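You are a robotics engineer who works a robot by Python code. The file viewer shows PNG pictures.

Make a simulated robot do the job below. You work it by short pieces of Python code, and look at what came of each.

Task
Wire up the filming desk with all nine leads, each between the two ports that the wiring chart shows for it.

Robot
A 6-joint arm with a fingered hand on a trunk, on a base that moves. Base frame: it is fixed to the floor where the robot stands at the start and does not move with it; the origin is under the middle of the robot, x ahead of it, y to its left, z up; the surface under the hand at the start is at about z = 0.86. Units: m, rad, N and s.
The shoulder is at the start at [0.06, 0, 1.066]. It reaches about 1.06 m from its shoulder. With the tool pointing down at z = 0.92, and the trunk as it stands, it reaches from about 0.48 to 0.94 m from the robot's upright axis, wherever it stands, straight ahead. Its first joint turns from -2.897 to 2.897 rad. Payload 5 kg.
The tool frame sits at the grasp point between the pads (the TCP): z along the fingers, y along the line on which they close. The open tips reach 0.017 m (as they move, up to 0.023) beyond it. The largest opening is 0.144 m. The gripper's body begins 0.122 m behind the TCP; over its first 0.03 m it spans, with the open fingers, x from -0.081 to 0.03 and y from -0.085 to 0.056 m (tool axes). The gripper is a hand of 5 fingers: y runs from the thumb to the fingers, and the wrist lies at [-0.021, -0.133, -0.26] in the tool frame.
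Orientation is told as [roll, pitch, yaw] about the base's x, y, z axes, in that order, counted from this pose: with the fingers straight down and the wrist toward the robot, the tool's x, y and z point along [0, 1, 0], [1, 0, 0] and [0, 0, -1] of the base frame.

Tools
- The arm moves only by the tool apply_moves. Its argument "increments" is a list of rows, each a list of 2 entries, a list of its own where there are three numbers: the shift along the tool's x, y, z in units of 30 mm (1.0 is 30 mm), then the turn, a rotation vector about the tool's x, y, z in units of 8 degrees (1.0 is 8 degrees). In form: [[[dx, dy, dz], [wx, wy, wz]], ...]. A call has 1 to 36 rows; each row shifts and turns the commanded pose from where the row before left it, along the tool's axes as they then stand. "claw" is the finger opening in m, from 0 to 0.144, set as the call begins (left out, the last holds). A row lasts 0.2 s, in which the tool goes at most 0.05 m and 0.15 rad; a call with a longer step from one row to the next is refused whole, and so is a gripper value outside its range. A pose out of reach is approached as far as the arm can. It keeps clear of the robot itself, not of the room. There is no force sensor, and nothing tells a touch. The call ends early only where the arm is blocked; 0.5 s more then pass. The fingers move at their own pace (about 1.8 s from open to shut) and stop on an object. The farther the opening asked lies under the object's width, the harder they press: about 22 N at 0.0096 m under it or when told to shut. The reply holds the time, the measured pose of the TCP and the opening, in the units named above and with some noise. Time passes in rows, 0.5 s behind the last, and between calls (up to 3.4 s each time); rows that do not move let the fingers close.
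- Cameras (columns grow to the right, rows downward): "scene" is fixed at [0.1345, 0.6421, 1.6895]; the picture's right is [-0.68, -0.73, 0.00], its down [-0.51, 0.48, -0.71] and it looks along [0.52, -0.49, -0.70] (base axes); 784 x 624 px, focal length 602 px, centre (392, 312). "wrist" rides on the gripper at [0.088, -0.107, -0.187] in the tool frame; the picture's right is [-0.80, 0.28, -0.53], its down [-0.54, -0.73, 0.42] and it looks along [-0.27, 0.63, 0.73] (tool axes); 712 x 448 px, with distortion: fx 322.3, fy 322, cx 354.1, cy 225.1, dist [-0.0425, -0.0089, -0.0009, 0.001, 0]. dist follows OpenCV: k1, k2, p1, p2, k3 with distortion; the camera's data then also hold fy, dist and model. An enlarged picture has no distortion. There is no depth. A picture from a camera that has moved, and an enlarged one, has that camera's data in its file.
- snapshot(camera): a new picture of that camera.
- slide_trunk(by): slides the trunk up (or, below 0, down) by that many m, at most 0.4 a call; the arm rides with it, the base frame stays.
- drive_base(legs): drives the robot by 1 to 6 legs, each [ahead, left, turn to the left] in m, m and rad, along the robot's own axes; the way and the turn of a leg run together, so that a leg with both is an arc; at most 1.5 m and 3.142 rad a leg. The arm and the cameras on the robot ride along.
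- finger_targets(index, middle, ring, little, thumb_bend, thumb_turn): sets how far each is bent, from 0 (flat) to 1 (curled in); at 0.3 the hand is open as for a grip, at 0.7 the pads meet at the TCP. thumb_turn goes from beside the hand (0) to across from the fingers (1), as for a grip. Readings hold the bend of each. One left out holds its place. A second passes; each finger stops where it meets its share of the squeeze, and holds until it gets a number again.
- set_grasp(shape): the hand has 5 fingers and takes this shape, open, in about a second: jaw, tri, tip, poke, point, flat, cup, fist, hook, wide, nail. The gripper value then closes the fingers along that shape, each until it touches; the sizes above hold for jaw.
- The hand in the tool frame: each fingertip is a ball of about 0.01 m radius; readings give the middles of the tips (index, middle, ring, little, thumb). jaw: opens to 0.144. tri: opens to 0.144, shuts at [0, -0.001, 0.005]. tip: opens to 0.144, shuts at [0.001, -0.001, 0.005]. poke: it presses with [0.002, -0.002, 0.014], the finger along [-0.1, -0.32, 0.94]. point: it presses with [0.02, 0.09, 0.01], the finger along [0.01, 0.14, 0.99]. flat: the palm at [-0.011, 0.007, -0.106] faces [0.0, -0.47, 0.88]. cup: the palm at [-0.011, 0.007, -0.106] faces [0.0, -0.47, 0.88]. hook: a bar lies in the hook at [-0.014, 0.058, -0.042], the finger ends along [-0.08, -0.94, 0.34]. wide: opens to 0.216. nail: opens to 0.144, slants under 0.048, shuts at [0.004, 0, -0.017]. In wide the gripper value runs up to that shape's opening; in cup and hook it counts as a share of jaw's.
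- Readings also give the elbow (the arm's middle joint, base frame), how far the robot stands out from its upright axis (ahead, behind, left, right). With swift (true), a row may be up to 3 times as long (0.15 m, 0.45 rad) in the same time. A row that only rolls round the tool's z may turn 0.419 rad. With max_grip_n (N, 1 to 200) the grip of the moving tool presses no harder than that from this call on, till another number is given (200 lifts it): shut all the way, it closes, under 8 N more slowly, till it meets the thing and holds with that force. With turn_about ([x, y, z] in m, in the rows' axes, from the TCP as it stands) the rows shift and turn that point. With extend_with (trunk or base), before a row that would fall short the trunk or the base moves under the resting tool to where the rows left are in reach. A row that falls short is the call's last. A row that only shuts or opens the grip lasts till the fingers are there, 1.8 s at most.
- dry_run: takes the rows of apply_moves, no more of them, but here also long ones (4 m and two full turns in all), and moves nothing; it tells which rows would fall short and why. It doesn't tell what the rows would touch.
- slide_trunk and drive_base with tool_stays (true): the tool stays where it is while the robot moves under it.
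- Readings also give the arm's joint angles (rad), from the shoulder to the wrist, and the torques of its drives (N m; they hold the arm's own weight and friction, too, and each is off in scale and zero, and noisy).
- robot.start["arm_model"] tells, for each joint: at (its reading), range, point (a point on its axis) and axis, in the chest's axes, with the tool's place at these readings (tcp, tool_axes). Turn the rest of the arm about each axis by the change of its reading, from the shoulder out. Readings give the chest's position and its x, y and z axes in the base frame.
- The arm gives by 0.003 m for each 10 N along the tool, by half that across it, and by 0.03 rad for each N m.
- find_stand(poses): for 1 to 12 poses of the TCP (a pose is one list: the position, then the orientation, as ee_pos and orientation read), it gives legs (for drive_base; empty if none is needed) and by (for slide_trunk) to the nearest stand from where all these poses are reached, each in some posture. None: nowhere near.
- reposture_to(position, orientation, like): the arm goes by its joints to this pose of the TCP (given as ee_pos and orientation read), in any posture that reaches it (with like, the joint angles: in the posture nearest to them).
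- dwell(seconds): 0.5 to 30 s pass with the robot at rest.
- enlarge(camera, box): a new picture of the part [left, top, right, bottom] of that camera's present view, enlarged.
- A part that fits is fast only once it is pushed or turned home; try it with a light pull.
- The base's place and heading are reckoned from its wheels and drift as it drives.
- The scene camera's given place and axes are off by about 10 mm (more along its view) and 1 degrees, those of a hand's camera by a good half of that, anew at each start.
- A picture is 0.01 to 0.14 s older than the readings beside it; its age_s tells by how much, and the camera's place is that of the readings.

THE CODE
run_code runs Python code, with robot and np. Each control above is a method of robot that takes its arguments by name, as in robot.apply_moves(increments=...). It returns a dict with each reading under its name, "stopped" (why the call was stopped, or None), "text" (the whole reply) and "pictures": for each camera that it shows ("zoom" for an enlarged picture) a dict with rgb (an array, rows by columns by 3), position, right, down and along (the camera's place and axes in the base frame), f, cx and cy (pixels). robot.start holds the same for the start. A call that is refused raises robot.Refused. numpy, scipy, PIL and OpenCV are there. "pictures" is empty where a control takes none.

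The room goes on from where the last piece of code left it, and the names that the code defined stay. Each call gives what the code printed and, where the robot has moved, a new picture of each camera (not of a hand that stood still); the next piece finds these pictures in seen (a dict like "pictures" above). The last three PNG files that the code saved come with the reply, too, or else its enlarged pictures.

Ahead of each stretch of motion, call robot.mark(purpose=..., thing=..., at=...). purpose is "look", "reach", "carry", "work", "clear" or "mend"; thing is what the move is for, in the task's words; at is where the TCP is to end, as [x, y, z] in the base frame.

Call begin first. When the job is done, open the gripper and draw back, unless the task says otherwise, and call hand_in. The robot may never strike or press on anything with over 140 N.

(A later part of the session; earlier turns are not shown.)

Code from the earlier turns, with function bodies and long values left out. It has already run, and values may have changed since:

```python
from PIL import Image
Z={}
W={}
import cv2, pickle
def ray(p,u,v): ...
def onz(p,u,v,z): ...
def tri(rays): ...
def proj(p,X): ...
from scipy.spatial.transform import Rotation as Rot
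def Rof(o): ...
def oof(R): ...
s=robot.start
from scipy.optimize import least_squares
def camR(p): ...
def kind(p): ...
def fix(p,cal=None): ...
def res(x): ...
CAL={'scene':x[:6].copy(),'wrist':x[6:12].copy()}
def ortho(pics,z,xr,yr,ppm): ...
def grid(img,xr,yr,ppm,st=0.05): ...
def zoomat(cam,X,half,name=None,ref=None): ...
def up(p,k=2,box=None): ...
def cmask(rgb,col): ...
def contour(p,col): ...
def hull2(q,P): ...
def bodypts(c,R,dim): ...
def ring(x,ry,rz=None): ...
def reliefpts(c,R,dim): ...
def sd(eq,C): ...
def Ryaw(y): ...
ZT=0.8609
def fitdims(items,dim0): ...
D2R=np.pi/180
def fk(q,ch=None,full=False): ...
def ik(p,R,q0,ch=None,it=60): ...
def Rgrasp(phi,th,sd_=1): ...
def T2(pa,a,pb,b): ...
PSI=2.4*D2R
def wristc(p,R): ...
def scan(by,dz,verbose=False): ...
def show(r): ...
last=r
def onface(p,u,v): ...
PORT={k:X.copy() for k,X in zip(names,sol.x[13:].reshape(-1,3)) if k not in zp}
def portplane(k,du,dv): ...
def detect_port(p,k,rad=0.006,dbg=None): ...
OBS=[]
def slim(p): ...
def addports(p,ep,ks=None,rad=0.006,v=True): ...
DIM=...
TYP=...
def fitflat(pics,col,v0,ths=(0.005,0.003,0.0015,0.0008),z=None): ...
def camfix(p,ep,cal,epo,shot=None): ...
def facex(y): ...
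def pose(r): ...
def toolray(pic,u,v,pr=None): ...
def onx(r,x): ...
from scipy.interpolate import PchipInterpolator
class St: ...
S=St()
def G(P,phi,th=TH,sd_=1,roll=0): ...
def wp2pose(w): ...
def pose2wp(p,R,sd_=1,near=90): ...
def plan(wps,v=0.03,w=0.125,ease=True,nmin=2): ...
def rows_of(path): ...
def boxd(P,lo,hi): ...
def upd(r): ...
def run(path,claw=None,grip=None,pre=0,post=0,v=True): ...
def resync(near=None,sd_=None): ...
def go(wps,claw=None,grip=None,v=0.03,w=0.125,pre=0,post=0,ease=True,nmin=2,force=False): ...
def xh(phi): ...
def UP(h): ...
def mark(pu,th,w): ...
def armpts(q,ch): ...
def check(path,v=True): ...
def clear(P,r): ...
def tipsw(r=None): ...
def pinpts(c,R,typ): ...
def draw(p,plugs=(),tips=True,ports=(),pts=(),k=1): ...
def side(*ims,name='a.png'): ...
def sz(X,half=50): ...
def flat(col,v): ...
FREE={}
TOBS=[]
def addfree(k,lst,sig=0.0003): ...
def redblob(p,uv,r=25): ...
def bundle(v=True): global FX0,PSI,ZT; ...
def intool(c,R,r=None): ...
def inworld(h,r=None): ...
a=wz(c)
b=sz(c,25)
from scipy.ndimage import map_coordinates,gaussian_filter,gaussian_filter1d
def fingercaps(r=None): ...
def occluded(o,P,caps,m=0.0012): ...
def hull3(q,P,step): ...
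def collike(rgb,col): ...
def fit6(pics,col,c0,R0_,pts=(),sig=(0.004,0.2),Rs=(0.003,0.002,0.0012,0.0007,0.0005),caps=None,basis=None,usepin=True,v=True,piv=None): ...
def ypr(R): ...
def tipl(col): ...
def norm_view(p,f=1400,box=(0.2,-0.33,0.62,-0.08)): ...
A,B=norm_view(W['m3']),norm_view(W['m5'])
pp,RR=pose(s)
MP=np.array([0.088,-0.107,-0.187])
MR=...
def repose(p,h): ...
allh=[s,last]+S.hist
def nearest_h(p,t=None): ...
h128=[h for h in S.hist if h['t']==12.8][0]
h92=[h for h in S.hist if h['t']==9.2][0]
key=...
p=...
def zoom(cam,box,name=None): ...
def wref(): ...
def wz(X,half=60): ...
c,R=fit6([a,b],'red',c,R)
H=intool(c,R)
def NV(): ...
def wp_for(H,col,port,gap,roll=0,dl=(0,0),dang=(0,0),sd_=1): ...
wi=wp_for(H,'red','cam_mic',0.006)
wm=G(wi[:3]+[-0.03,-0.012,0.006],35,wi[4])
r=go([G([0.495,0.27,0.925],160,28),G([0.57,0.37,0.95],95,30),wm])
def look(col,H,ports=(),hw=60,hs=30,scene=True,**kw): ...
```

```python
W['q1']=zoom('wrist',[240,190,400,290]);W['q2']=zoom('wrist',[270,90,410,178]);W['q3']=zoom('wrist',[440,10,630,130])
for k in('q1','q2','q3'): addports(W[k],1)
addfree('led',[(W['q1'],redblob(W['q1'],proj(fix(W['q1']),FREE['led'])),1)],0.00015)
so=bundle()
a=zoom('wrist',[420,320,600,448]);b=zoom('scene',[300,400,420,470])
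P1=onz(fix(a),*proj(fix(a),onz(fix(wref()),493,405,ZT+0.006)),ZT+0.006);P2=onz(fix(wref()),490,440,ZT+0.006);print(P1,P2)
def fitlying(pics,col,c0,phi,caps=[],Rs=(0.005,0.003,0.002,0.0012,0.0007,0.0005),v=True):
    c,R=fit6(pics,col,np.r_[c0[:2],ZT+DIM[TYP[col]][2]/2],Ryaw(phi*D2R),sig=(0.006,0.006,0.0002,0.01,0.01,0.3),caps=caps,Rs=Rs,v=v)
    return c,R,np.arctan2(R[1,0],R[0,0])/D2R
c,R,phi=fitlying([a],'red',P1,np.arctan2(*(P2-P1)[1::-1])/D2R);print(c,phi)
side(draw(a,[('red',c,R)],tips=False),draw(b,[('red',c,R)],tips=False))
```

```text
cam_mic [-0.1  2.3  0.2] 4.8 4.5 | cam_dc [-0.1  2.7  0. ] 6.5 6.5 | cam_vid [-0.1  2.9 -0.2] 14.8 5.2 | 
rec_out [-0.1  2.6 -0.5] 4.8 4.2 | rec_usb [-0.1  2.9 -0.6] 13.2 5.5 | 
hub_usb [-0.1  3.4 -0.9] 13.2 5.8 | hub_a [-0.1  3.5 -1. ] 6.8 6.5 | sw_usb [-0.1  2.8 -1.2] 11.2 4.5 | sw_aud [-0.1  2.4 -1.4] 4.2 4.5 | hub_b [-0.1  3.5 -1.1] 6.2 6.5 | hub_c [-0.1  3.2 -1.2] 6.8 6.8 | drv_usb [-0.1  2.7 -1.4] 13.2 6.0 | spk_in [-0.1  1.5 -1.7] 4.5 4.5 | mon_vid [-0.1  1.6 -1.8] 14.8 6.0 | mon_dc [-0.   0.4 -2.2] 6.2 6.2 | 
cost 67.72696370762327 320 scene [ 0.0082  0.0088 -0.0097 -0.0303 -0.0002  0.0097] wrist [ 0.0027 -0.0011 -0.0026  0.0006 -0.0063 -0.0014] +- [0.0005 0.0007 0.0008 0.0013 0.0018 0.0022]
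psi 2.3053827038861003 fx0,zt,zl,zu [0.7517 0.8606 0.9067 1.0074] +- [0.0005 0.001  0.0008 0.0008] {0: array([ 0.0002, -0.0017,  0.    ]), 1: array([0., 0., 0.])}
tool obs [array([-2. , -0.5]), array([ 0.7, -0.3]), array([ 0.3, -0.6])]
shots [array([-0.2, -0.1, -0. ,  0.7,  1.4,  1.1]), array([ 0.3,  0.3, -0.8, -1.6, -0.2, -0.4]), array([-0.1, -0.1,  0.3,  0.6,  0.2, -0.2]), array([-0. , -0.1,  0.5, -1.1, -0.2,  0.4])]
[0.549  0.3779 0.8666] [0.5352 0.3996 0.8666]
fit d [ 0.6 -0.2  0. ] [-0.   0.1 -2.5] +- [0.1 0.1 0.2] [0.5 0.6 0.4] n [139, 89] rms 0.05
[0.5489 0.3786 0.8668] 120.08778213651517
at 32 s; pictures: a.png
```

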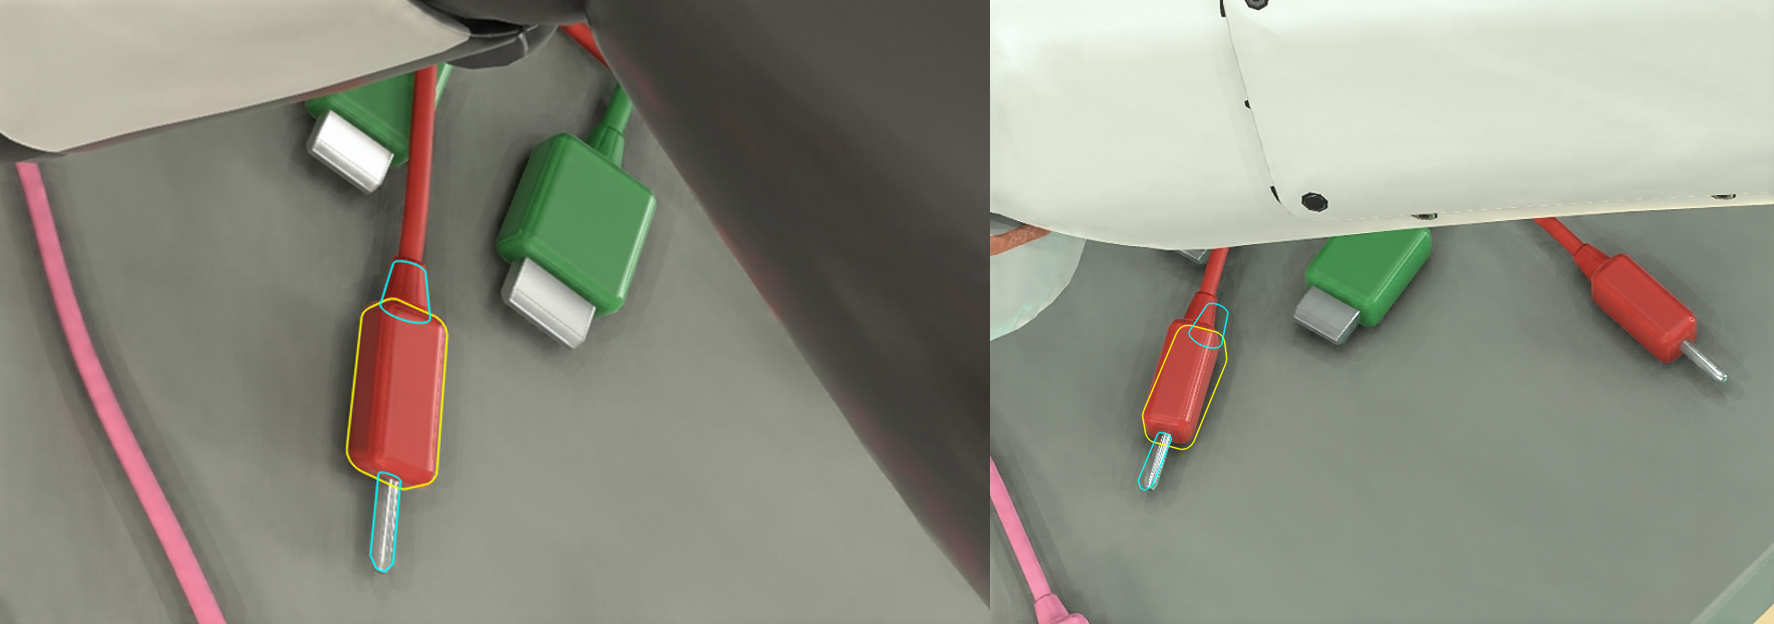

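```python
c,R=fit6([a,b],'red',c+UP(0.002),R@Rot.from_euler('y',0.15).as_matrix(),caps=[],sig=(0.004,0.3));print(c,ypr(R),ZT)
side(draw(a,[('red',c,R)],tips=False),draw(b,[('red',c,R)],tips=False))
```

```text
fit d [ 0.4 -0.8 -0.1] [-0.4 -0.7  3.6] +- [0.1 0.1 0.1] [1.2 0.6 0.3] n [142, 94, 126, 71] rms 0.09
[0.5494 0.3793 0.8687] [123.7   8.    0.1] 0.8605685511658538
at 32 s; pictures: a.png
```

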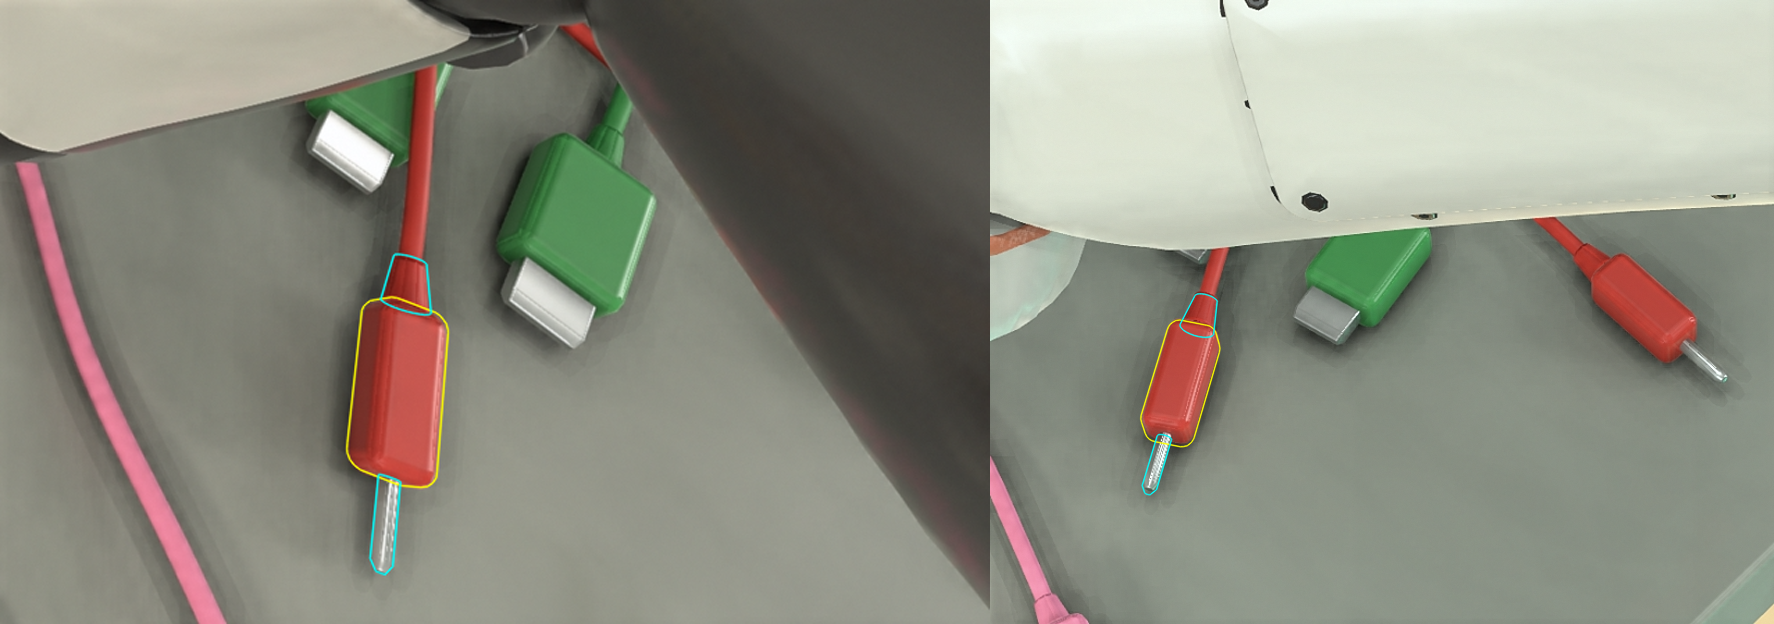

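```python
phi=ypr(R)[0];gp=c-0.005*R[:,0];gp[2]=ZT+0.0125
mark('mend','red lead',G(gp,phi,38))
r=go([G([0.60,0.41,0.925],85,32),G(gp+UP(0.02),phi,38),G(gp-UP(0.0015),phi,38)],claw=0.022)
print(r['fingertips'],tipsw()[[0,4]])
r=run([S.w],claw=0.0,grip=5)
print(r['fingertips'],tipsw()[[0,4]])
H=intool(c,R);print(H[0]);H=look('red',H)
```

```text
rows 16 clear rack/shelf/chart/table [0.043 0.077 0.099 0.013] [(0, 3), (0, 4), (0, 4), (15, 13)] lim 0.51 q6 0.39 dq 0.49 err 0.0000 [-0.01  0.21  1.92  0.74  1.18 -1.29]
t 35.6 stop None err mm [ 0.5 -0.3  3.3] mrad [1. 1. 2.] w 0.0199 tq [-0.5, -18.82, 0.93, -15.39, 1.7, 0.86, -0.53]
[[0.0006, 0.0202, 0.0057], [-0.0132, -0.0049, -0.0663], [-0.0349, -0.0094, -0.078], [-0.052, -0.0119, -0.0877], [0.0008, -0.022, 0.0054]] [[0.5698 0.3875 0.8747]
 [0.5347 0.364  0.875 ]]
t 36.9 stop None err mm [ 0.1 -0.3  3. ] mrad [ 0. -2. -0.] w 0.0056 tq [0.04, -20.06, 0.97, -15.11, 1.99, 0.77, -0.39]
[[0.0006, 0.0134, 0.0054], [-0.0116, -0.005, -0.074], [-0.0352, -0.0102, -0.084], [-0.051, -0.0098, -0.0937], [0.0025, -0.0166, 0.0043]] [[0.5639 0.3835 0.8746]
 [0.5384 0.3675 0.8766]]
[ 0.0005 -0.001   0.0129]
fit d [-0.3  1.3  0.8] [-2.6 -8.4  1.5] +- [0.2 0.2 0.6] [2.2 2.1 0.9] n [45, 54, 76, 64] rms 0.16
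plug [0.5484 0.3784 0.8695] [125.4  -0.4  -2.4] in tool [ 0.0009 -0.0023  0.0121] tip moved in hand [ 3.1 -2.1 -3.8]
at 37 s; pictures: scene, wrist, a.png
```

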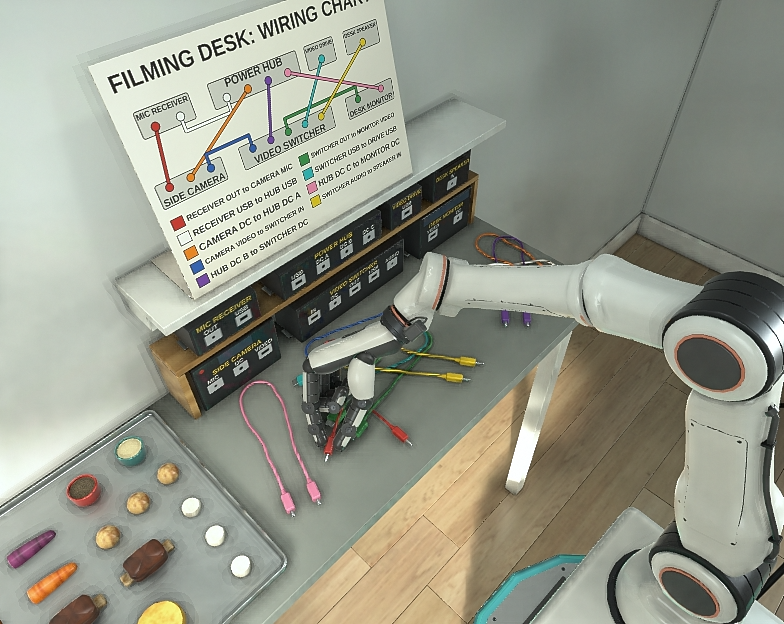

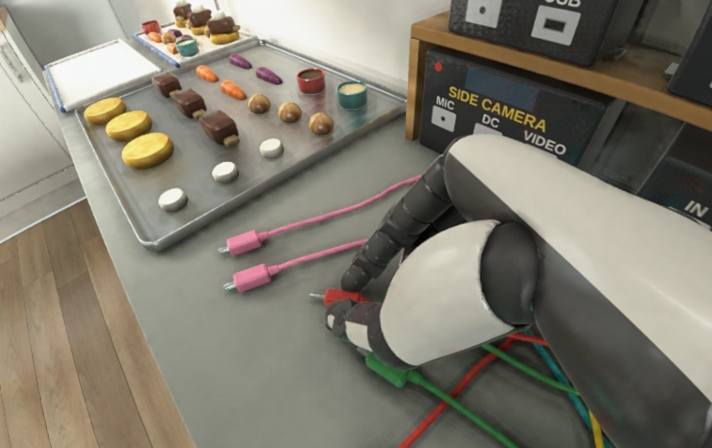

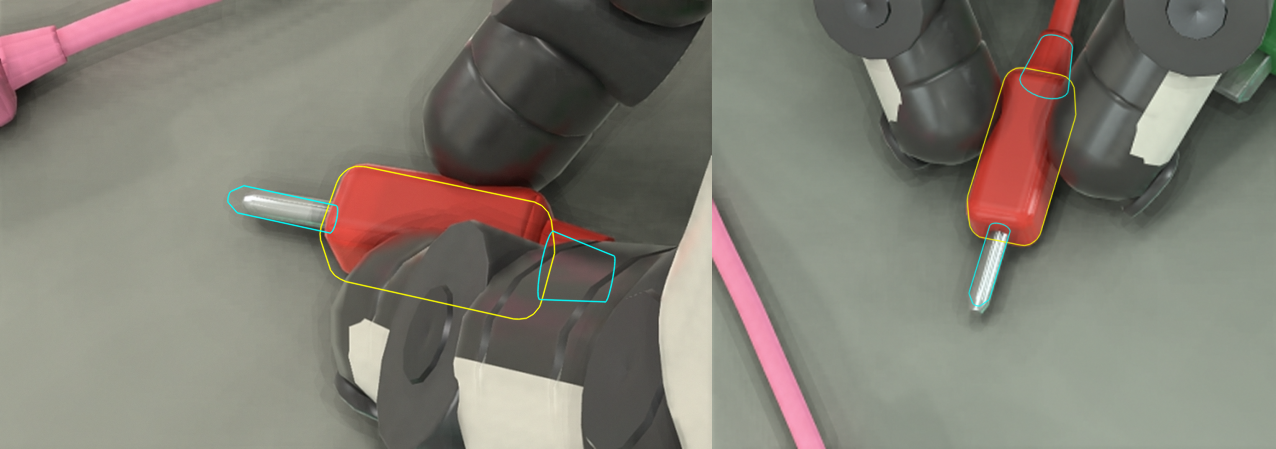

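```python
a=wz(c,45);b=sz(c+UP(0.004),26)
c2,R2=fit6([a,b],'red',c,R@Rot.from_euler('x',-0.3).as_matrix(),sig=(0.004,0.4));print(c2,ypr(R2))
side(draw(a,[('red',c2,R2)],tips=False),b['rgb'])
Z['fr']=sz(c+[0.01,-0.02,0.04],70);Image.fromarray(Z['fr']['rgb']).save('b.png');hfr=dict(S.hist[-1])
```

```text
fit d [-2.1  1.   4.8] [13.4  1.1 -0.9] +- [0.3 0.1 0.7] [2.4 2.2 0.6] n [54, 61, 57, 72] rms 0.14
[0.5483 0.3767 0.8732] [122.6   8.9  -3.8]
at 37 s; pictures: a.png, b.png
```

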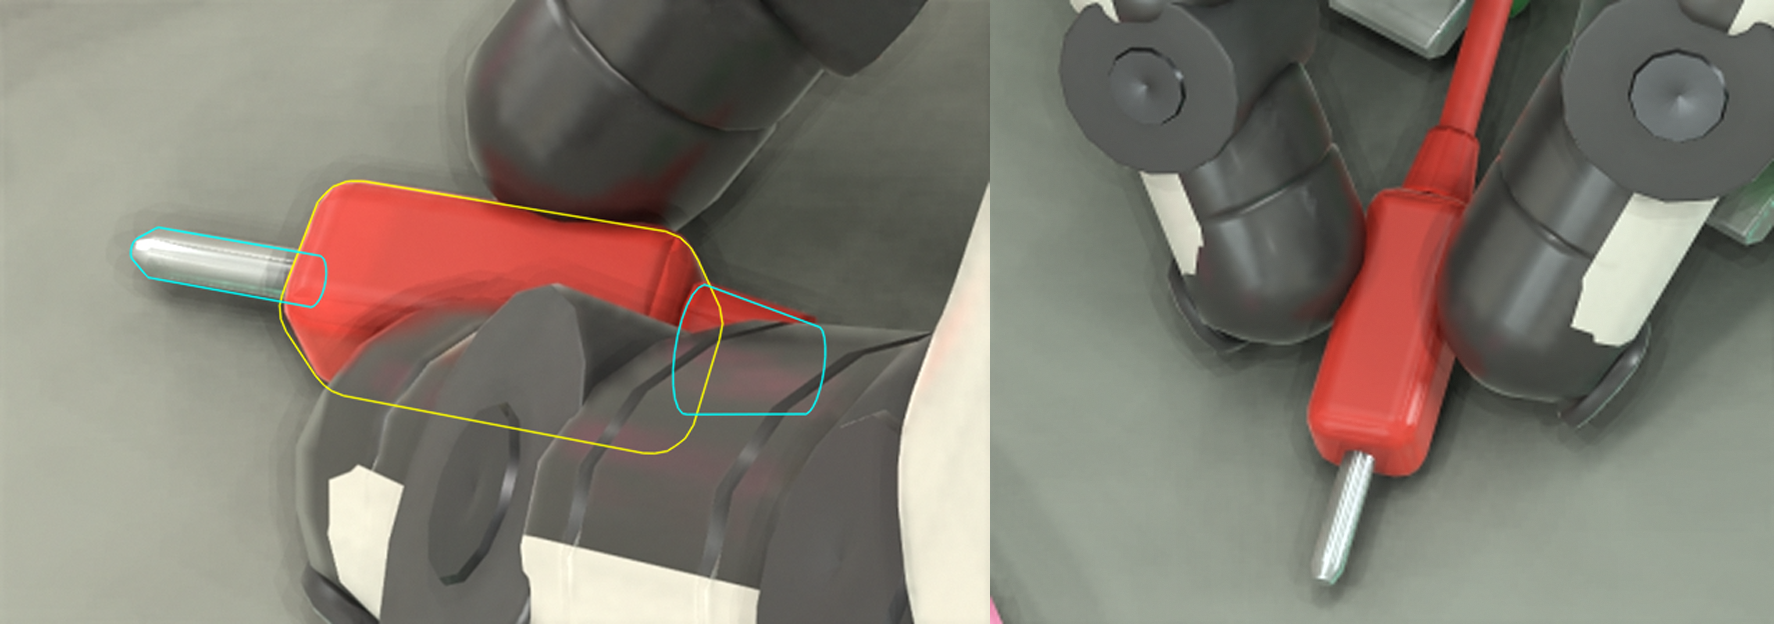

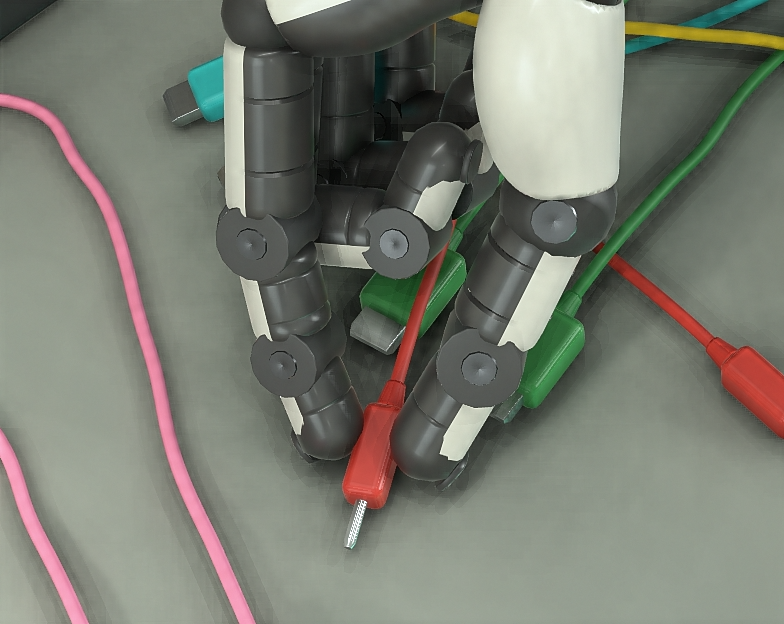

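```python
mark('carry','red lead',G(PORT['cam_mic']-0.045*xh(2.3),2.3,45))
r=run([G(gp+UP(0.001),phi,38)]*2+plan([G(gp+UP(0.016),phi,38)],v=0.006)[1:])
print(r['fingertips'],tipsw()[[0,4]])
H=intool(c2,R2);H=look('red',H,hw=45,hs=26)
def depth(H,r=None):
    F=np.array((r or S.last)['fingertips']);print('tips in plug frame (mm)',(1000*(F[[0,4]]-H[0])@H[1]).round(1).tolist())
depth(H)
```

```text
t 38.4 stop None err mm [-1.8 -0.3 -0.2] mrad [-1. -4. -0.] w 0.004 tq [-0.85, -20.97, 0.49, -16.6, 2.32, 1.38, -0.2]
[[0.0018, 0.014, 0.0071], [-0.0114, -0.0052, -0.0756], [-0.0347, -0.0078, -0.0872], [-0.0511, -0.0098, -0.0957], [0.0005, -0.0159, 0.0051]] [[0.5614 0.3855 0.8883]
 [0.5377 0.367  0.889 ]]
fit d [-2.8 -3.4  2.1] [ 1.1 -4.6  5.6] +- [0.3 0.3 1. ] [2.2 2.5 0.8] n [0, 36, 57, 68] rms 0.11
plug [0.5523 0.3765 0.876 ] [128.5   4.6  -2. ] in tool [-0.0077  0.0015  0.0153] tip moved in hand [ 1.1  0.4 -5.3]
tips in plug frame (mm) [[0.4, -13.1, 12.0], [0.6, 16.8, 13.8]]
at 38 s; pictures: scene, wrist, a.png
```

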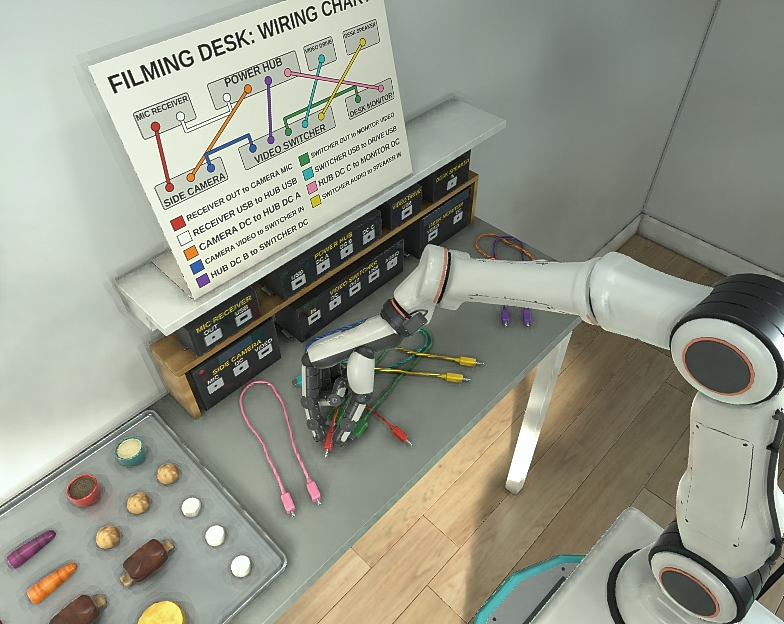

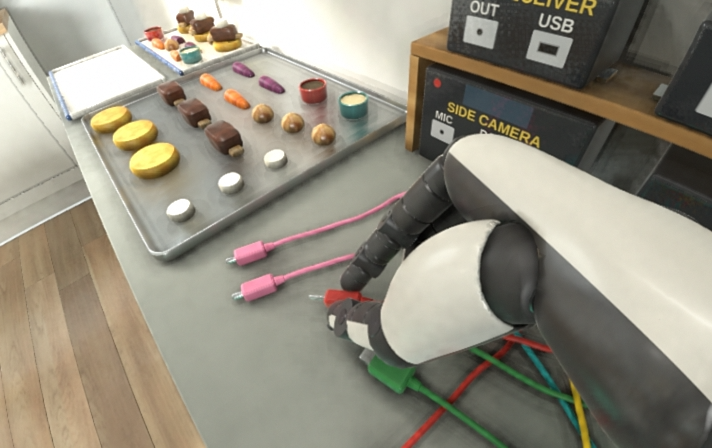

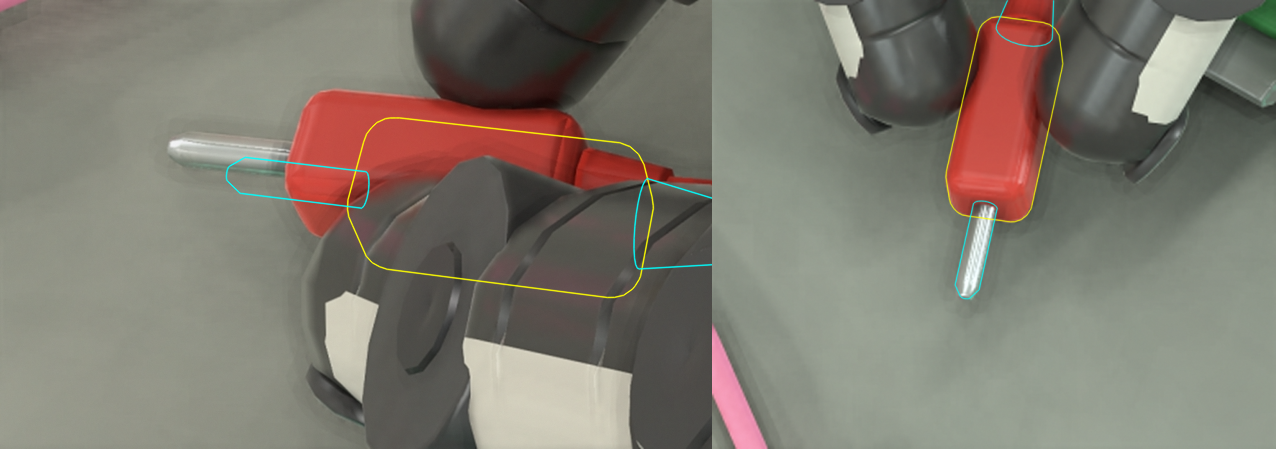

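```python
from scipy.ndimage import distance_transform_edt
def coarse(pics,col,c0,R0_,sig=(0.006,0.25),caps=None,piv=None):
    typ=TYP[col];caps=fingercaps() if caps is None else caps;I=np.eye(3);O=np.zeros(3);Pb,Pr,Pp=bodypts(O,I,DIM[typ]),reliefpts(O,I,DIM[typ]),pinpts(O,I,typ);D=[]
    sg=np.r_[[sig[0]]*3,[sig[1]]*3] if len(sig)==2 else np.array(sig);piv=O if piv is None else piv
    for p in pics:
        q=fix(p);k=q['f']/((c0-q['position'])@q['along']);m0=(collike(p['rgb'],col)>0.5).astype(np.uint8);n=int(0.0052*k)|1
        m=cv2.morphologyEx(m0,cv2.MORPH_OPEN,cv2.getStructuringElement(cv2.MORPH_ELLIPSE,(n,n)))
        nl,lab,st,cen=cv2.connectedComponentsWithStats(m);u=proj(q,c0+R0_@[0.004,0,0])
        if nl<2: continue
        i=1+np.argmin(np.linalg.norm(cen[1:]-u,axis=1))
        if np.linalg.norm(cen[i]-u)>0.022*k: continue
        C=max(cv2.findContours((lab==i).astype(np.uint8),cv2.RETR_EXTERNAL,cv2.CHAIN_APPROX_NONE)[0],key=len)[:,0]+0.5
        D.append((q,k,C[::max(1,len(C)//80)],distance_transform_edt(m0==0)))
    def ap(x):
        R=R0_@Rot.from_rotvec(x[3:]).as_matrix();return c0+R0_@(x[:3]+piv)-R@piv,R
    x=np.zeros(6)
    for it in range(4):
        c,R=ap(x);XS=[]
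        for q,k,C,dt in D:
            X,n,eb=hull3(q,c+Pb@R.T,k*0.001);u=proj(q,X).T;h,w=dt.shape
            ok=~occluded(q['position'],X,caps,0.002)&(sd(hull2(q,c+Pp@R.T)[1],u)>0.001*k)&(u[:,0]>3)&(u[:,1]>3)&(u[:,0]<w-3)&(u[:,1]<h-3);XS.append(((X-c)@R)[ok])
        def f(x):
            c,R=ap(x);r=[x/sg]
            for (q,k,C,dt),X in zip(D,XS):
                r.append(np.maximum(0,np.minimum(sd(hull2(q,c+Pb@R.T)[1],C),sd(hull2(q,c+Pr@R.T)[1],C)))/k/0.001)
                if len(X): u=proj(q,c+X@R.T)-0.5;r.append(map_coordinates(dt,[u[1],u[0]],order=1,mode='nearest')/k/0.0015)
            return np.concatenate(r)
        x=least_squares(lambda y:f(y*sg-sg),x/sg+1,loss='soft_l1',diff_step=0.01,max_nfev=15).x*sg-sg
    return ap(x)
def look(col,H,ports=(),hw=55,hs=28,scene=True,pics=None,co=True,**kw):
    c,R=inworld(H);m=c+R@[0.010,0,0];pics=pics or [wz(m,hw)]+([sz(m,hs)] if scene else [])
    if co: c,R=coarse(pics,col,c,R)
    c,R=fit6(pics,col,c,R,Rs=(0.0015,0.001,0.0007,0.0005),**kw);H2=intool(c,R)
    print('plug',c,ypr(R),'in tool',H2[0],'tip moved in hand',(1000*(H2[0]+H2[1]@tipl(col)-H[0]-H[1]@tipl(col))).round(1));depth(H2)
    ims=[draw(p,[(col,c,R)],tips=False,ports=ports) for p in pics]
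    side(*[cv2.resize(i,None,fx=449/i.shape[0],fy=449/i.shape[0],interpolation=cv2.INTER_AREA) for i in ims]);S.pics=pics
    return H2
H=look('red',(np.array([0.0005,-0.001,0.0129]),H[1]))
```

```text
fit d [-0.1  0.1 -0.1] [-0.4 -0.5 -0.5] +- [0.2 0.2 0.4] [2.3 1.8 0.7] n [67, 65, 77, 69] rms 0.12
plug [0.548  0.3787 0.8838] [126.9   8.   -4.3] in tool [ 0.0004 -0.0009  0.0118] tip moved in hand [-1.2  1.   0.1]
tips in plug frame (mm) [[-3.2, -15.0, 3.0], [-3.9, 14.9, 5.9]]
at 38 s; pictures: a.png
```

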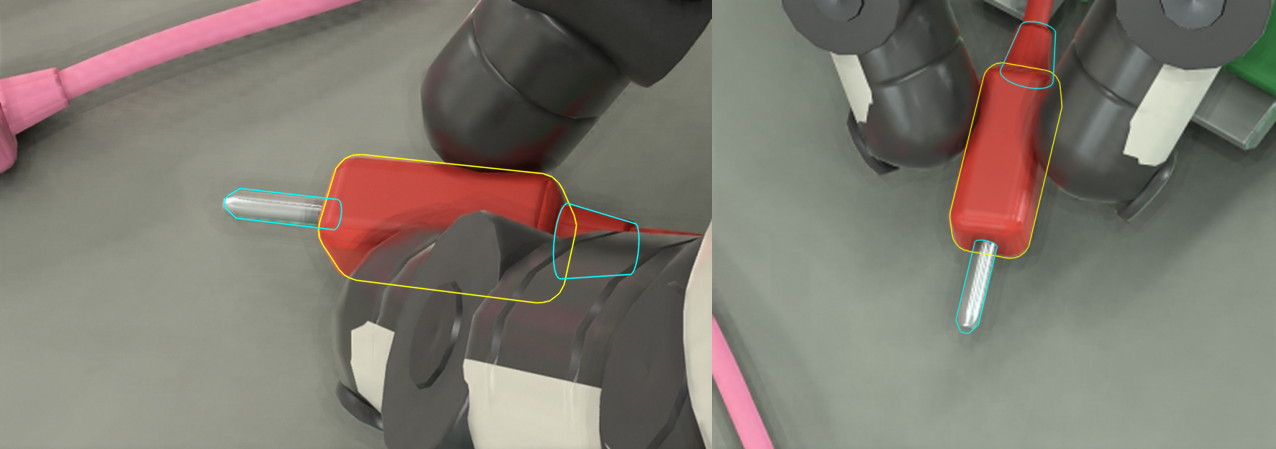

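```python
wi=wp_for(H,'red','cam_mic',0.006);print(wi)
mark('carry','red lead',wi)
r=go([G([0.575,0.405,0.915],100,40),G(wi[:3]+[-0.035,-0.005,0.004],35,wi[4]),wi])
print(r['fingertips'])
H=look('red',H,ports=['cam_mic'])
```

```text
[ 0.7023  0.4526  0.9112 -0.8558 45.7691  1.     -0.    ]
rows 20 clear rack/shelf/chart/table [0.026 0.081 0.12  0.034] [(19, 1), (19, 18), (0, 52), (0, 13)] lim 0.40 q6 0.12 dq 1.58 err 0.0000 [-0.79  0.57  1.37 -1.51  1.68  2.43]
t 41.0 stop None err mm [-84.3 -24.9   4.6] mrad [ -31.   44. 1261.] w 0.0052 tq [-0.2, -16.72, 1.01, -18.84, 0.1, -2.03, -0.41]
[[0.0012, 0.0132, 0.0059], [-0.0132, -0.0042, -0.0767], [-0.0348, -0.0094, -0.0871], [-0.0525, -0.0103, -0.0951], [0.0005, -0.0159, 0.0051]]
fit d [-0.1  0.1  0.1] [-3.  2. -0.] +- [0.1 0.4 0.6] [4.8 2.3 1.4] n [64, 66, 80, 83] rms 0.11
plug [0.614  0.4345 0.9138] [74.1  0.9 -5.1] in tool [ 0.0016 -0.0029  0.009 ] tip moved in hand [ 1.9 -1.8 -3.5]
tips in plug frame (mm) [[-3.1, -16.1, 0.5], [-2.9, 12.9, 3.2]]
at 42 s; pictures: scene, wrist, a.png
```

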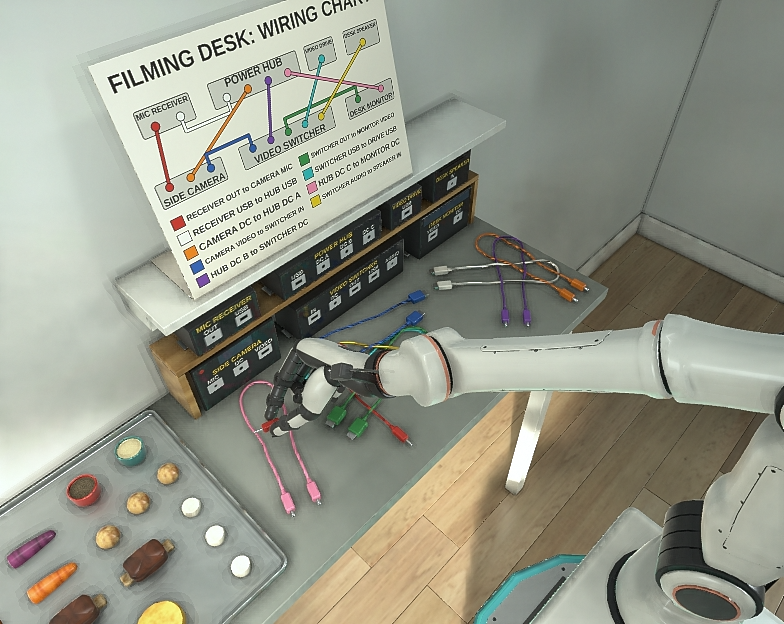

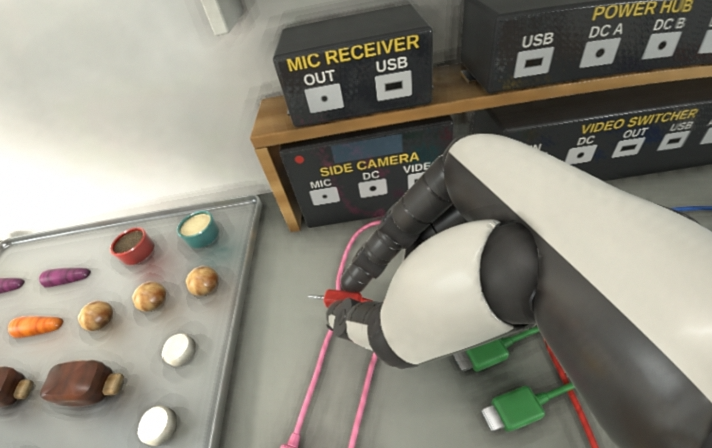

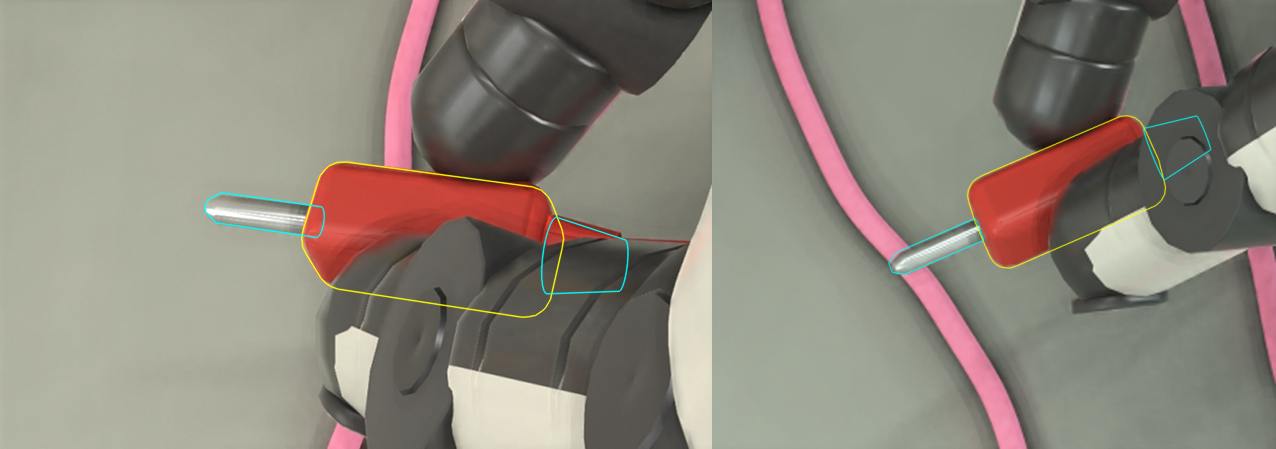

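```python
print(S.last['text'])
resync(near=74);print(S.w)
W['s1']=zoom('wrist',[270,60,450,230]);W['s2']=zoom('wrist',[490,10,712,175])
for k in('s1','s2'): addports(W[k],1)
addfree('led',[(W['s1'],redblob(W['s1'],proj(fix(W['s1']),FREE['led'])),1)],0.00015)
so=bundle()
def plan(wps,v=0.03,w=0.125,ease=True,nmin=2,jq=0.3):
    Wp=np.array([S.w]+list(wps));P=[wp2pose(a) for a in Wp]
    seg=[max(np.linalg.norm(P[i+1][0]-P[i][0])/v,np.linalg.norm(Wp[i+1][[3,4,6]]-Wp[i][[3,4,6]])*D2R/w,1e-3) for i in range(len(P)-1)]
    T=np.r_[0,np.cumsum(seg)];sp=PchipInterpolator(T,Wp,axis=0);N=120
    tt=np.linspace(0,T[-1],N);PP=[wp2pose(a) for a in sp(tt)]
    q=np.array(S.last['joint angles']);ch=np.array(S.last['chest position']);Q=[]
    for p,R in PP: q,_=ik(p,R,q,ch,it=12);Q.append(q)
    ds=[max(np.linalg.norm(PP[i+1][0]-PP[i][0])/v,Rot.from_matrix(PP[i][1].T@PP[i+1][1]).magnitude()/w,np.abs(Q[i+1]-Q[i]).max()/jq,1e-6) for i in range(N-1)]
    A=np.r_[0,np.cumsum(ds)];n=max(nmin,int(np.ceil(A[-1]+(1.7 if ease and A[-1]>1.5 else 0))))
    wt=np.ones(n)
    if ease and n>=4: wt[0]=0.5;wt[-1]=0.25;wt[-2]=0.65
    u=np.cumsum(wt)/wt.sum()*A[-1]
    return [a for a in sp(np.interp(u,A,tt))]
def run(path,claw=None,grip=None,pre=0,post=0,v=True):
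    path=[S.w]*pre+list(path)+([path[-1]]*post if len(path) else [])
    for i in range(0,len(path),36):
        ch=path[i:i+36];kw={}
        if i==0 and claw is not None: kw['claw']=float(claw)
        if i==0 and grip is not None: kw['max_grip_n']=grip
        r=robot.apply_moves(increments=rows_of(ch),**kw);upd(r)
        S.w=np.array(ch[-1]);S.p,S.R=wp2pose(S.w);p,R=pose(r);er=Rot.from_matrix(R@S.R.T).as_rotvec()
        if v: print('t',r['t'],'err mm',((p-S.p)*1000).round(1),'mrad',(er*1000).round(0),'w',r['gripper_width'],'tq',r['joint torques'])
        if r['stopped'] or np.linalg.norm(p-S.p)>0.015 or np.linalg.norm(er)>0.08:
            print(r['text']);resync();raise RuntimeError('move fell short')
    return r
wi=wp_for(H,'red','cam_mic',0.006);print(wi)
for th,dz in((38,0),(30,0.0),(25,0.02)):
    path=plan([G([0.635,0.44,0.92+dz],58,th),G(wi[:3]+[-0.03,-0.003,0.004],22,wi[4]-3),wi]);check(path);print(robot.dry_run(increments=rows_of(path))['text'][:200])
```

```text
t: 41.0
ee_pos: [0.6144, 0.4267, 0.9193]
orientation: [0.748, 0.0, -0.324]
gripper_width: 0.0052
shape: tip
bend: [0.66, 0.98, 0.99, 1.0, 0.68, 1.0]
fingertips: [[0.0012, 0.0132, 0.0059], [-0.0132, -0.0042, -0.0767], [-0.0348, -0.0094, -0.0871], [-0.0525, -0.0103, -0.0951], [0.0005, -0.0159, 0.0051]]
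joint angles: [-0.361, -0.063, 0.0, 2.169, 0.447, 0.112, 0.464]
joint torques: [-0.2, -16.72, 1.01, -18.84, 0.1, -2.03, -0.41]
elbow: [0.0774, 0.154, 1.2717]
out of reach, approached as far as the arm can: row 9 (row 9: the arm can't take that pose from this posture; short by 0.008 m and 0.087 rad)
joints allow a turn about the tool's z of: [0.0, 0.0]
trunk travel left (down, up): [-0.325, 0.265]
robot x, y, heading: [-0.0036, 0.1432, -0.001]
stands out: [0.654, 0.319, 0.319, 0.319]
chest position: [0.002, 0.1481, 0.9155]
chest axes: [[1.0, -0.0021, -0.0006], [0.0021, 1.0, -0.0008], [0.0006, 0.0008, 1.0]]
[ 0.6145  0.4302  0.9156 71.4362 42.8572  1.      0.    ]
rec_out [-0.1  1.4 -0. ] 4.5 4.5 | rec_usb [-0.1  1.5 -0. ] 13.2 5.8 | cam_mic [-0.   1.2 -0.1] 4.5 4.5 | cam_dc [-0.1  1.3  0.1] 6.8 6.5 | 
hub_usb [-0.1  1.9 -0. ] 13.2 5.8 | hub_a [-0.1  2.  -0. ] 6.8 6.5 | sw_dc [-0.1  2.   0.2] 6.8 6.5 | sw_out [-0.1  2.1  0.2] 15.2 5.8 | sw_usb [-0.1  2.2  0.2] 13.2 5.8 | sw_aud [-0.1  2.4  0.2] 4.5 4.5 | hub_b [-0.1  2.2 -0. ] 6.8 6.5 | hub_c [-0.1  2.3 -0.1] 6.2 6.2 | 
cost 73.007616455235 352 scene [ 0.0088  0.0085 -0.0108 -0.03   -0.0011  0.0083] wrist [ 0.0031 -0.0012 -0.0035  0.0014 -0.0073 -0.0028] +- [0.0004 0.0006 0.0007 0.0011 0.0016 0.0018]
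psi 2.4179202354921707 fx0,zt,zl,zu [0.7521 0.8612 0.9074 1.0081] +- [0.0005 0.0009 0.0007 0.0007] {0: array([ 0.0004, -0.0017, -0.0001]), 1: array([0., 0., 0.])}
tool obs [array([-2.3, -0.2]), array([0.8, 0.2]), array([0.4, 0. ])]
shots [array([-0.2, -0.5,  0.1, -0.1, -0.3, -1. ]), array([ 0.3,  0.4, -0.9, -1.6,  0.1, -0.1]), array([-0.1, -0.1,  0.2,  0.5,  0.5,  0.1]), array([ 0.1,  0.2,  0.4, -0.8, -0. ,  0.6])]
[ 0.7035  0.4509  0.9092 -0.2443 43.7259  1.      0.    ]
rows 15 clear rack/shelf/chart/table [0.025 0.074 0.118 0.041] [(14, 1), (14, 18), (5, 4), (14, 13)] lim 0.40 q6 0.11 dq 0.29 err 0.0000 [-0.78  0.57  1.35 -1.48  1.68  2.39]
every row is in reach
fingertips at the last pose, as now bent (base frame): [[0.705, 0.435, 0.91], [0.638, 0.452, 0.961], [0.615, 0.457, 0.952], [0.597, 0.457, 0.946], [0.705, 0.464, 0.91]]
rows 15 clear rack/shelf/chart/table [0.025 0.074 0.11  0.041] [(14, 1), (14, 18), (5, 4), (14, 13)] lim 0.41 q6 0.12 dq 0.30 err 0.0000 [-0.78  0.57  1.35 -1.48  1.68  2.39]
every row is in reach
fingertips at the last pose, as now bent (base frame): [[0.705, 0.435, 0.909], [0.638, 0.452, 0.96], [0.615, 0.457, 0.952], [0.597, 0.457, 0.946], [0.705, 0.464, 0.91]]
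rows 16 clear rack/shelf/chart/table [0.025 0.066 0.087 0.041] [(15, 1), (5, 4), (5, 4), (15, 13)] lim 0.41 q6 0.12 dq 0.28 err 0.0000 [-0.78  0.57  1.35 -1.48  1.68  2.39]
every row is in reach
fingertips at the last pose, as now bent (base frame): [[0.705, 0.435, 0.909], [0.639, 0.452, 0.96], [0.615, 0.457, 0.951], [0.597, 0.457, 0.945], [0.705, 0.464, 0.91]]
at 51 s; pictures: scene, wrist, 131_zoom.png, 132_zoom.png
```

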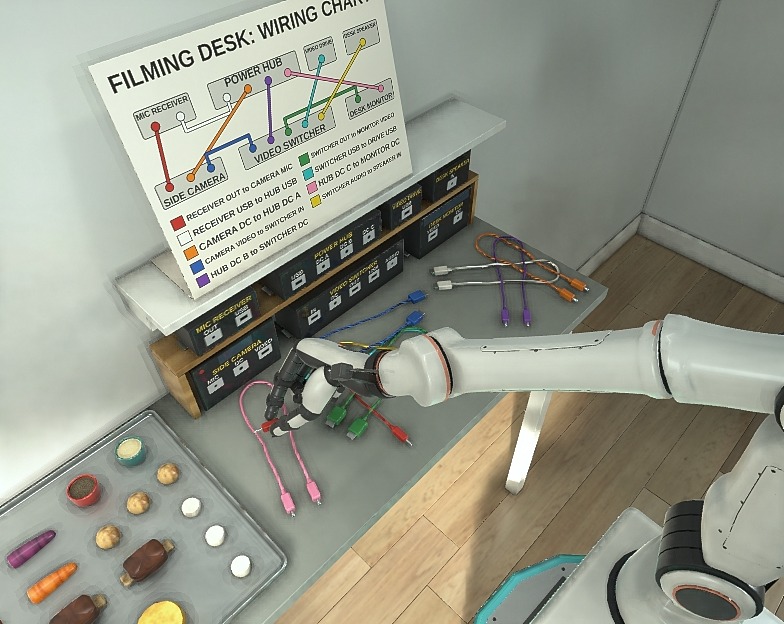

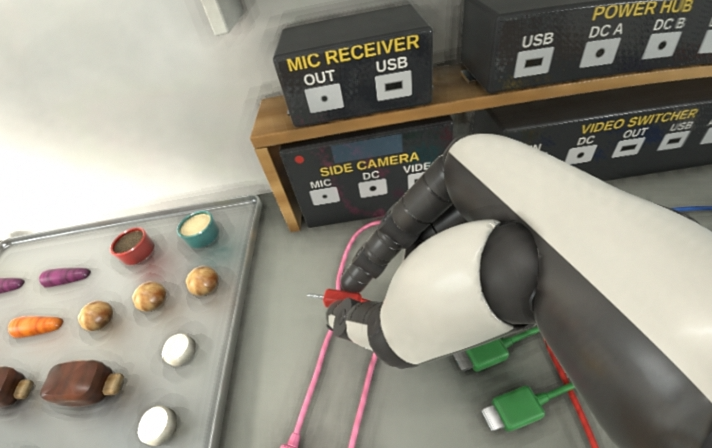

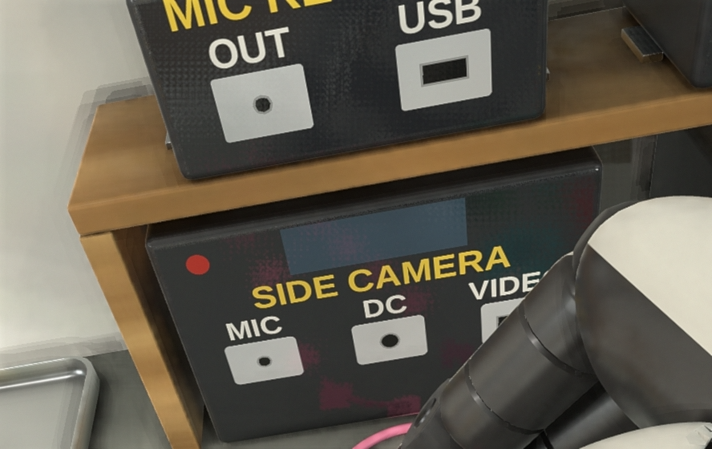

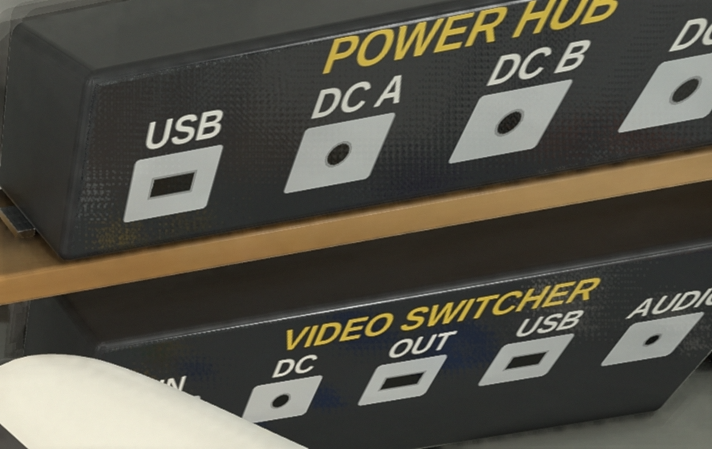

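```python
H=(np.array([0.001,-0.0015,0.0108]),H[1])
wi=wp_for(H,'red','cam_mic',0.006)
mark('carry','red lead',wi)
r=go([G([0.635,0.44,0.92],58,36),G(wi[:3]+[-0.03,-0.003,0.004],22,wi[4]-3),wi])
print(r['fingertips'])
H=look('red',H,ports=['cam_mic'])
```

```text
rows 15 clear rack/shelf/chart/table [0.026 0.076 0.116 0.043] [(14, 1), (14, 18), (5, 4), (14, 13)] lim 0.40 q6 0.12 dq 0.29 err 0.0000 [-0.78  0.57  1.35 -1.49  1.68  2.38]
t 54.8 err mm [-0.7 -2.5  0.2] mrad [5. 1. 1.] w 0.0057 tq [-0.89, -28.61, 0.47, -16.58, -3.13, -0.43, -0.19]
[[0.0016, 0.0143, 0.0057], [-0.0122, -0.005, -0.0787], [-0.035, -0.008, -0.0908], [-0.0521, -0.0096, -0.0969], [0.0012, -0.0157, 0.004]]
fit d [ 0.5 -0.5 -1.6] [ 0.3 -2.7  1. ] +- [0.6 1.  1.9] [5.6 3.  1.8] n [61, 69, 0, 36] rms 0.11
plug [0.7077 0.4506 0.9073] [ 5.2 -5.6 -1.7] in tool [ 0.0015 -0.0018  0.0118] tip moved in hand [ 2.2 -1.7 -1.1]
tips in plug frame (mm) [[-5.2, -15.8, 4.5], [-3.7, 14.1, 6.4]]
at 55 s; pictures: scene, wrist, a.png
```

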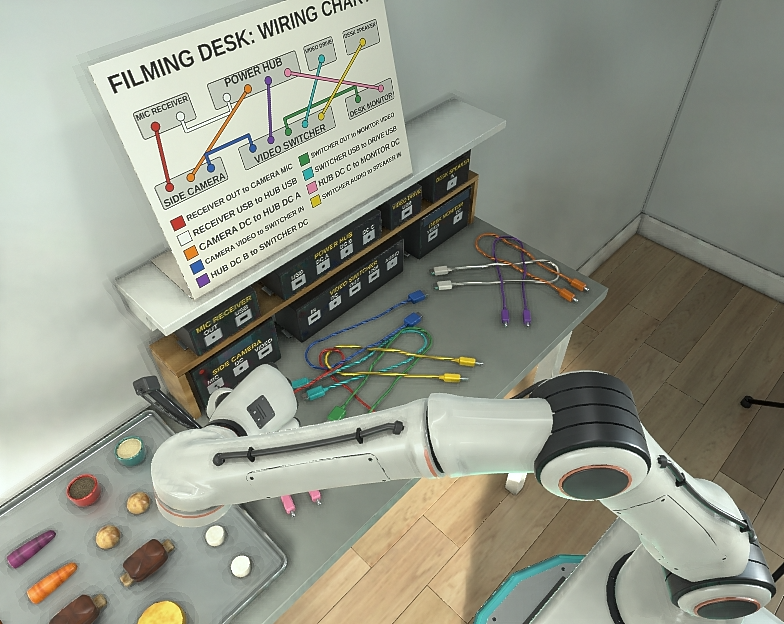

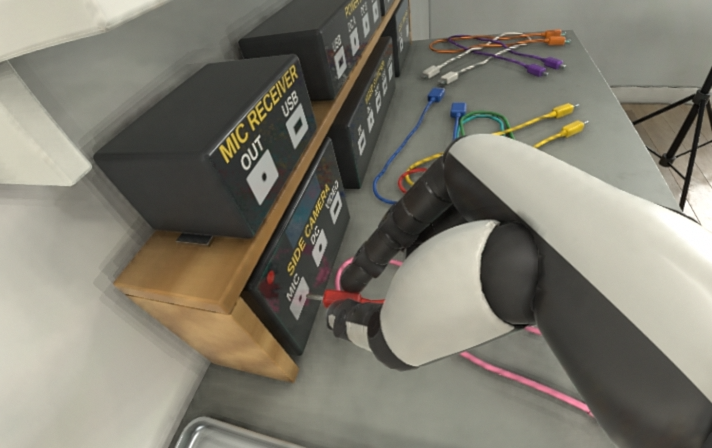

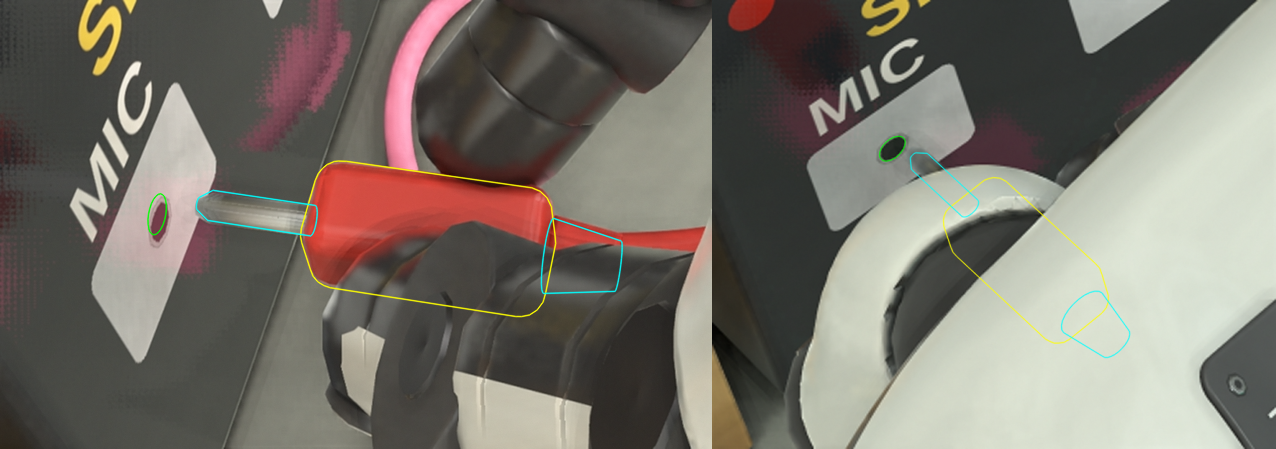

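```python
c,R=inworld(H);tp=c+R@tipl('red');m=(tp+PORT['cam_mic'])/2
a=wz(m+[-0.004,0,0],28);b=sz(m,12)
side(draw(a,tips=False,pts=[tp,PORT['cam_mic']]),cv2.resize(draw(b,tips=False,pts=[tp,PORT['cam_mic']]),None,fx=449/624,fy=449/624))
print(proj(fix(a),tp),proj(fix(b),tp)*449/624+[712,0],proj(fix(a),PORT['cam_mic']),tp-PORT['cam_mic'])
for p in S.pics+[a,b]:
    o=detect_port(p,'cam_mic');print(None if o is None else ((o[1]-PORT['cam_mic'])*1000).round(1))
```

```text
[337.     198.1883] [1005.4903  226.7507] [255.6019 219.0576] [-0.0058 -0.0011  0.0026]
[-0.   0.2 -1.4]
[ 0.  -0.1 -0.1]
None
[ 0.  -0.1 -0.1]
at 55 s; pictures: a.png
```

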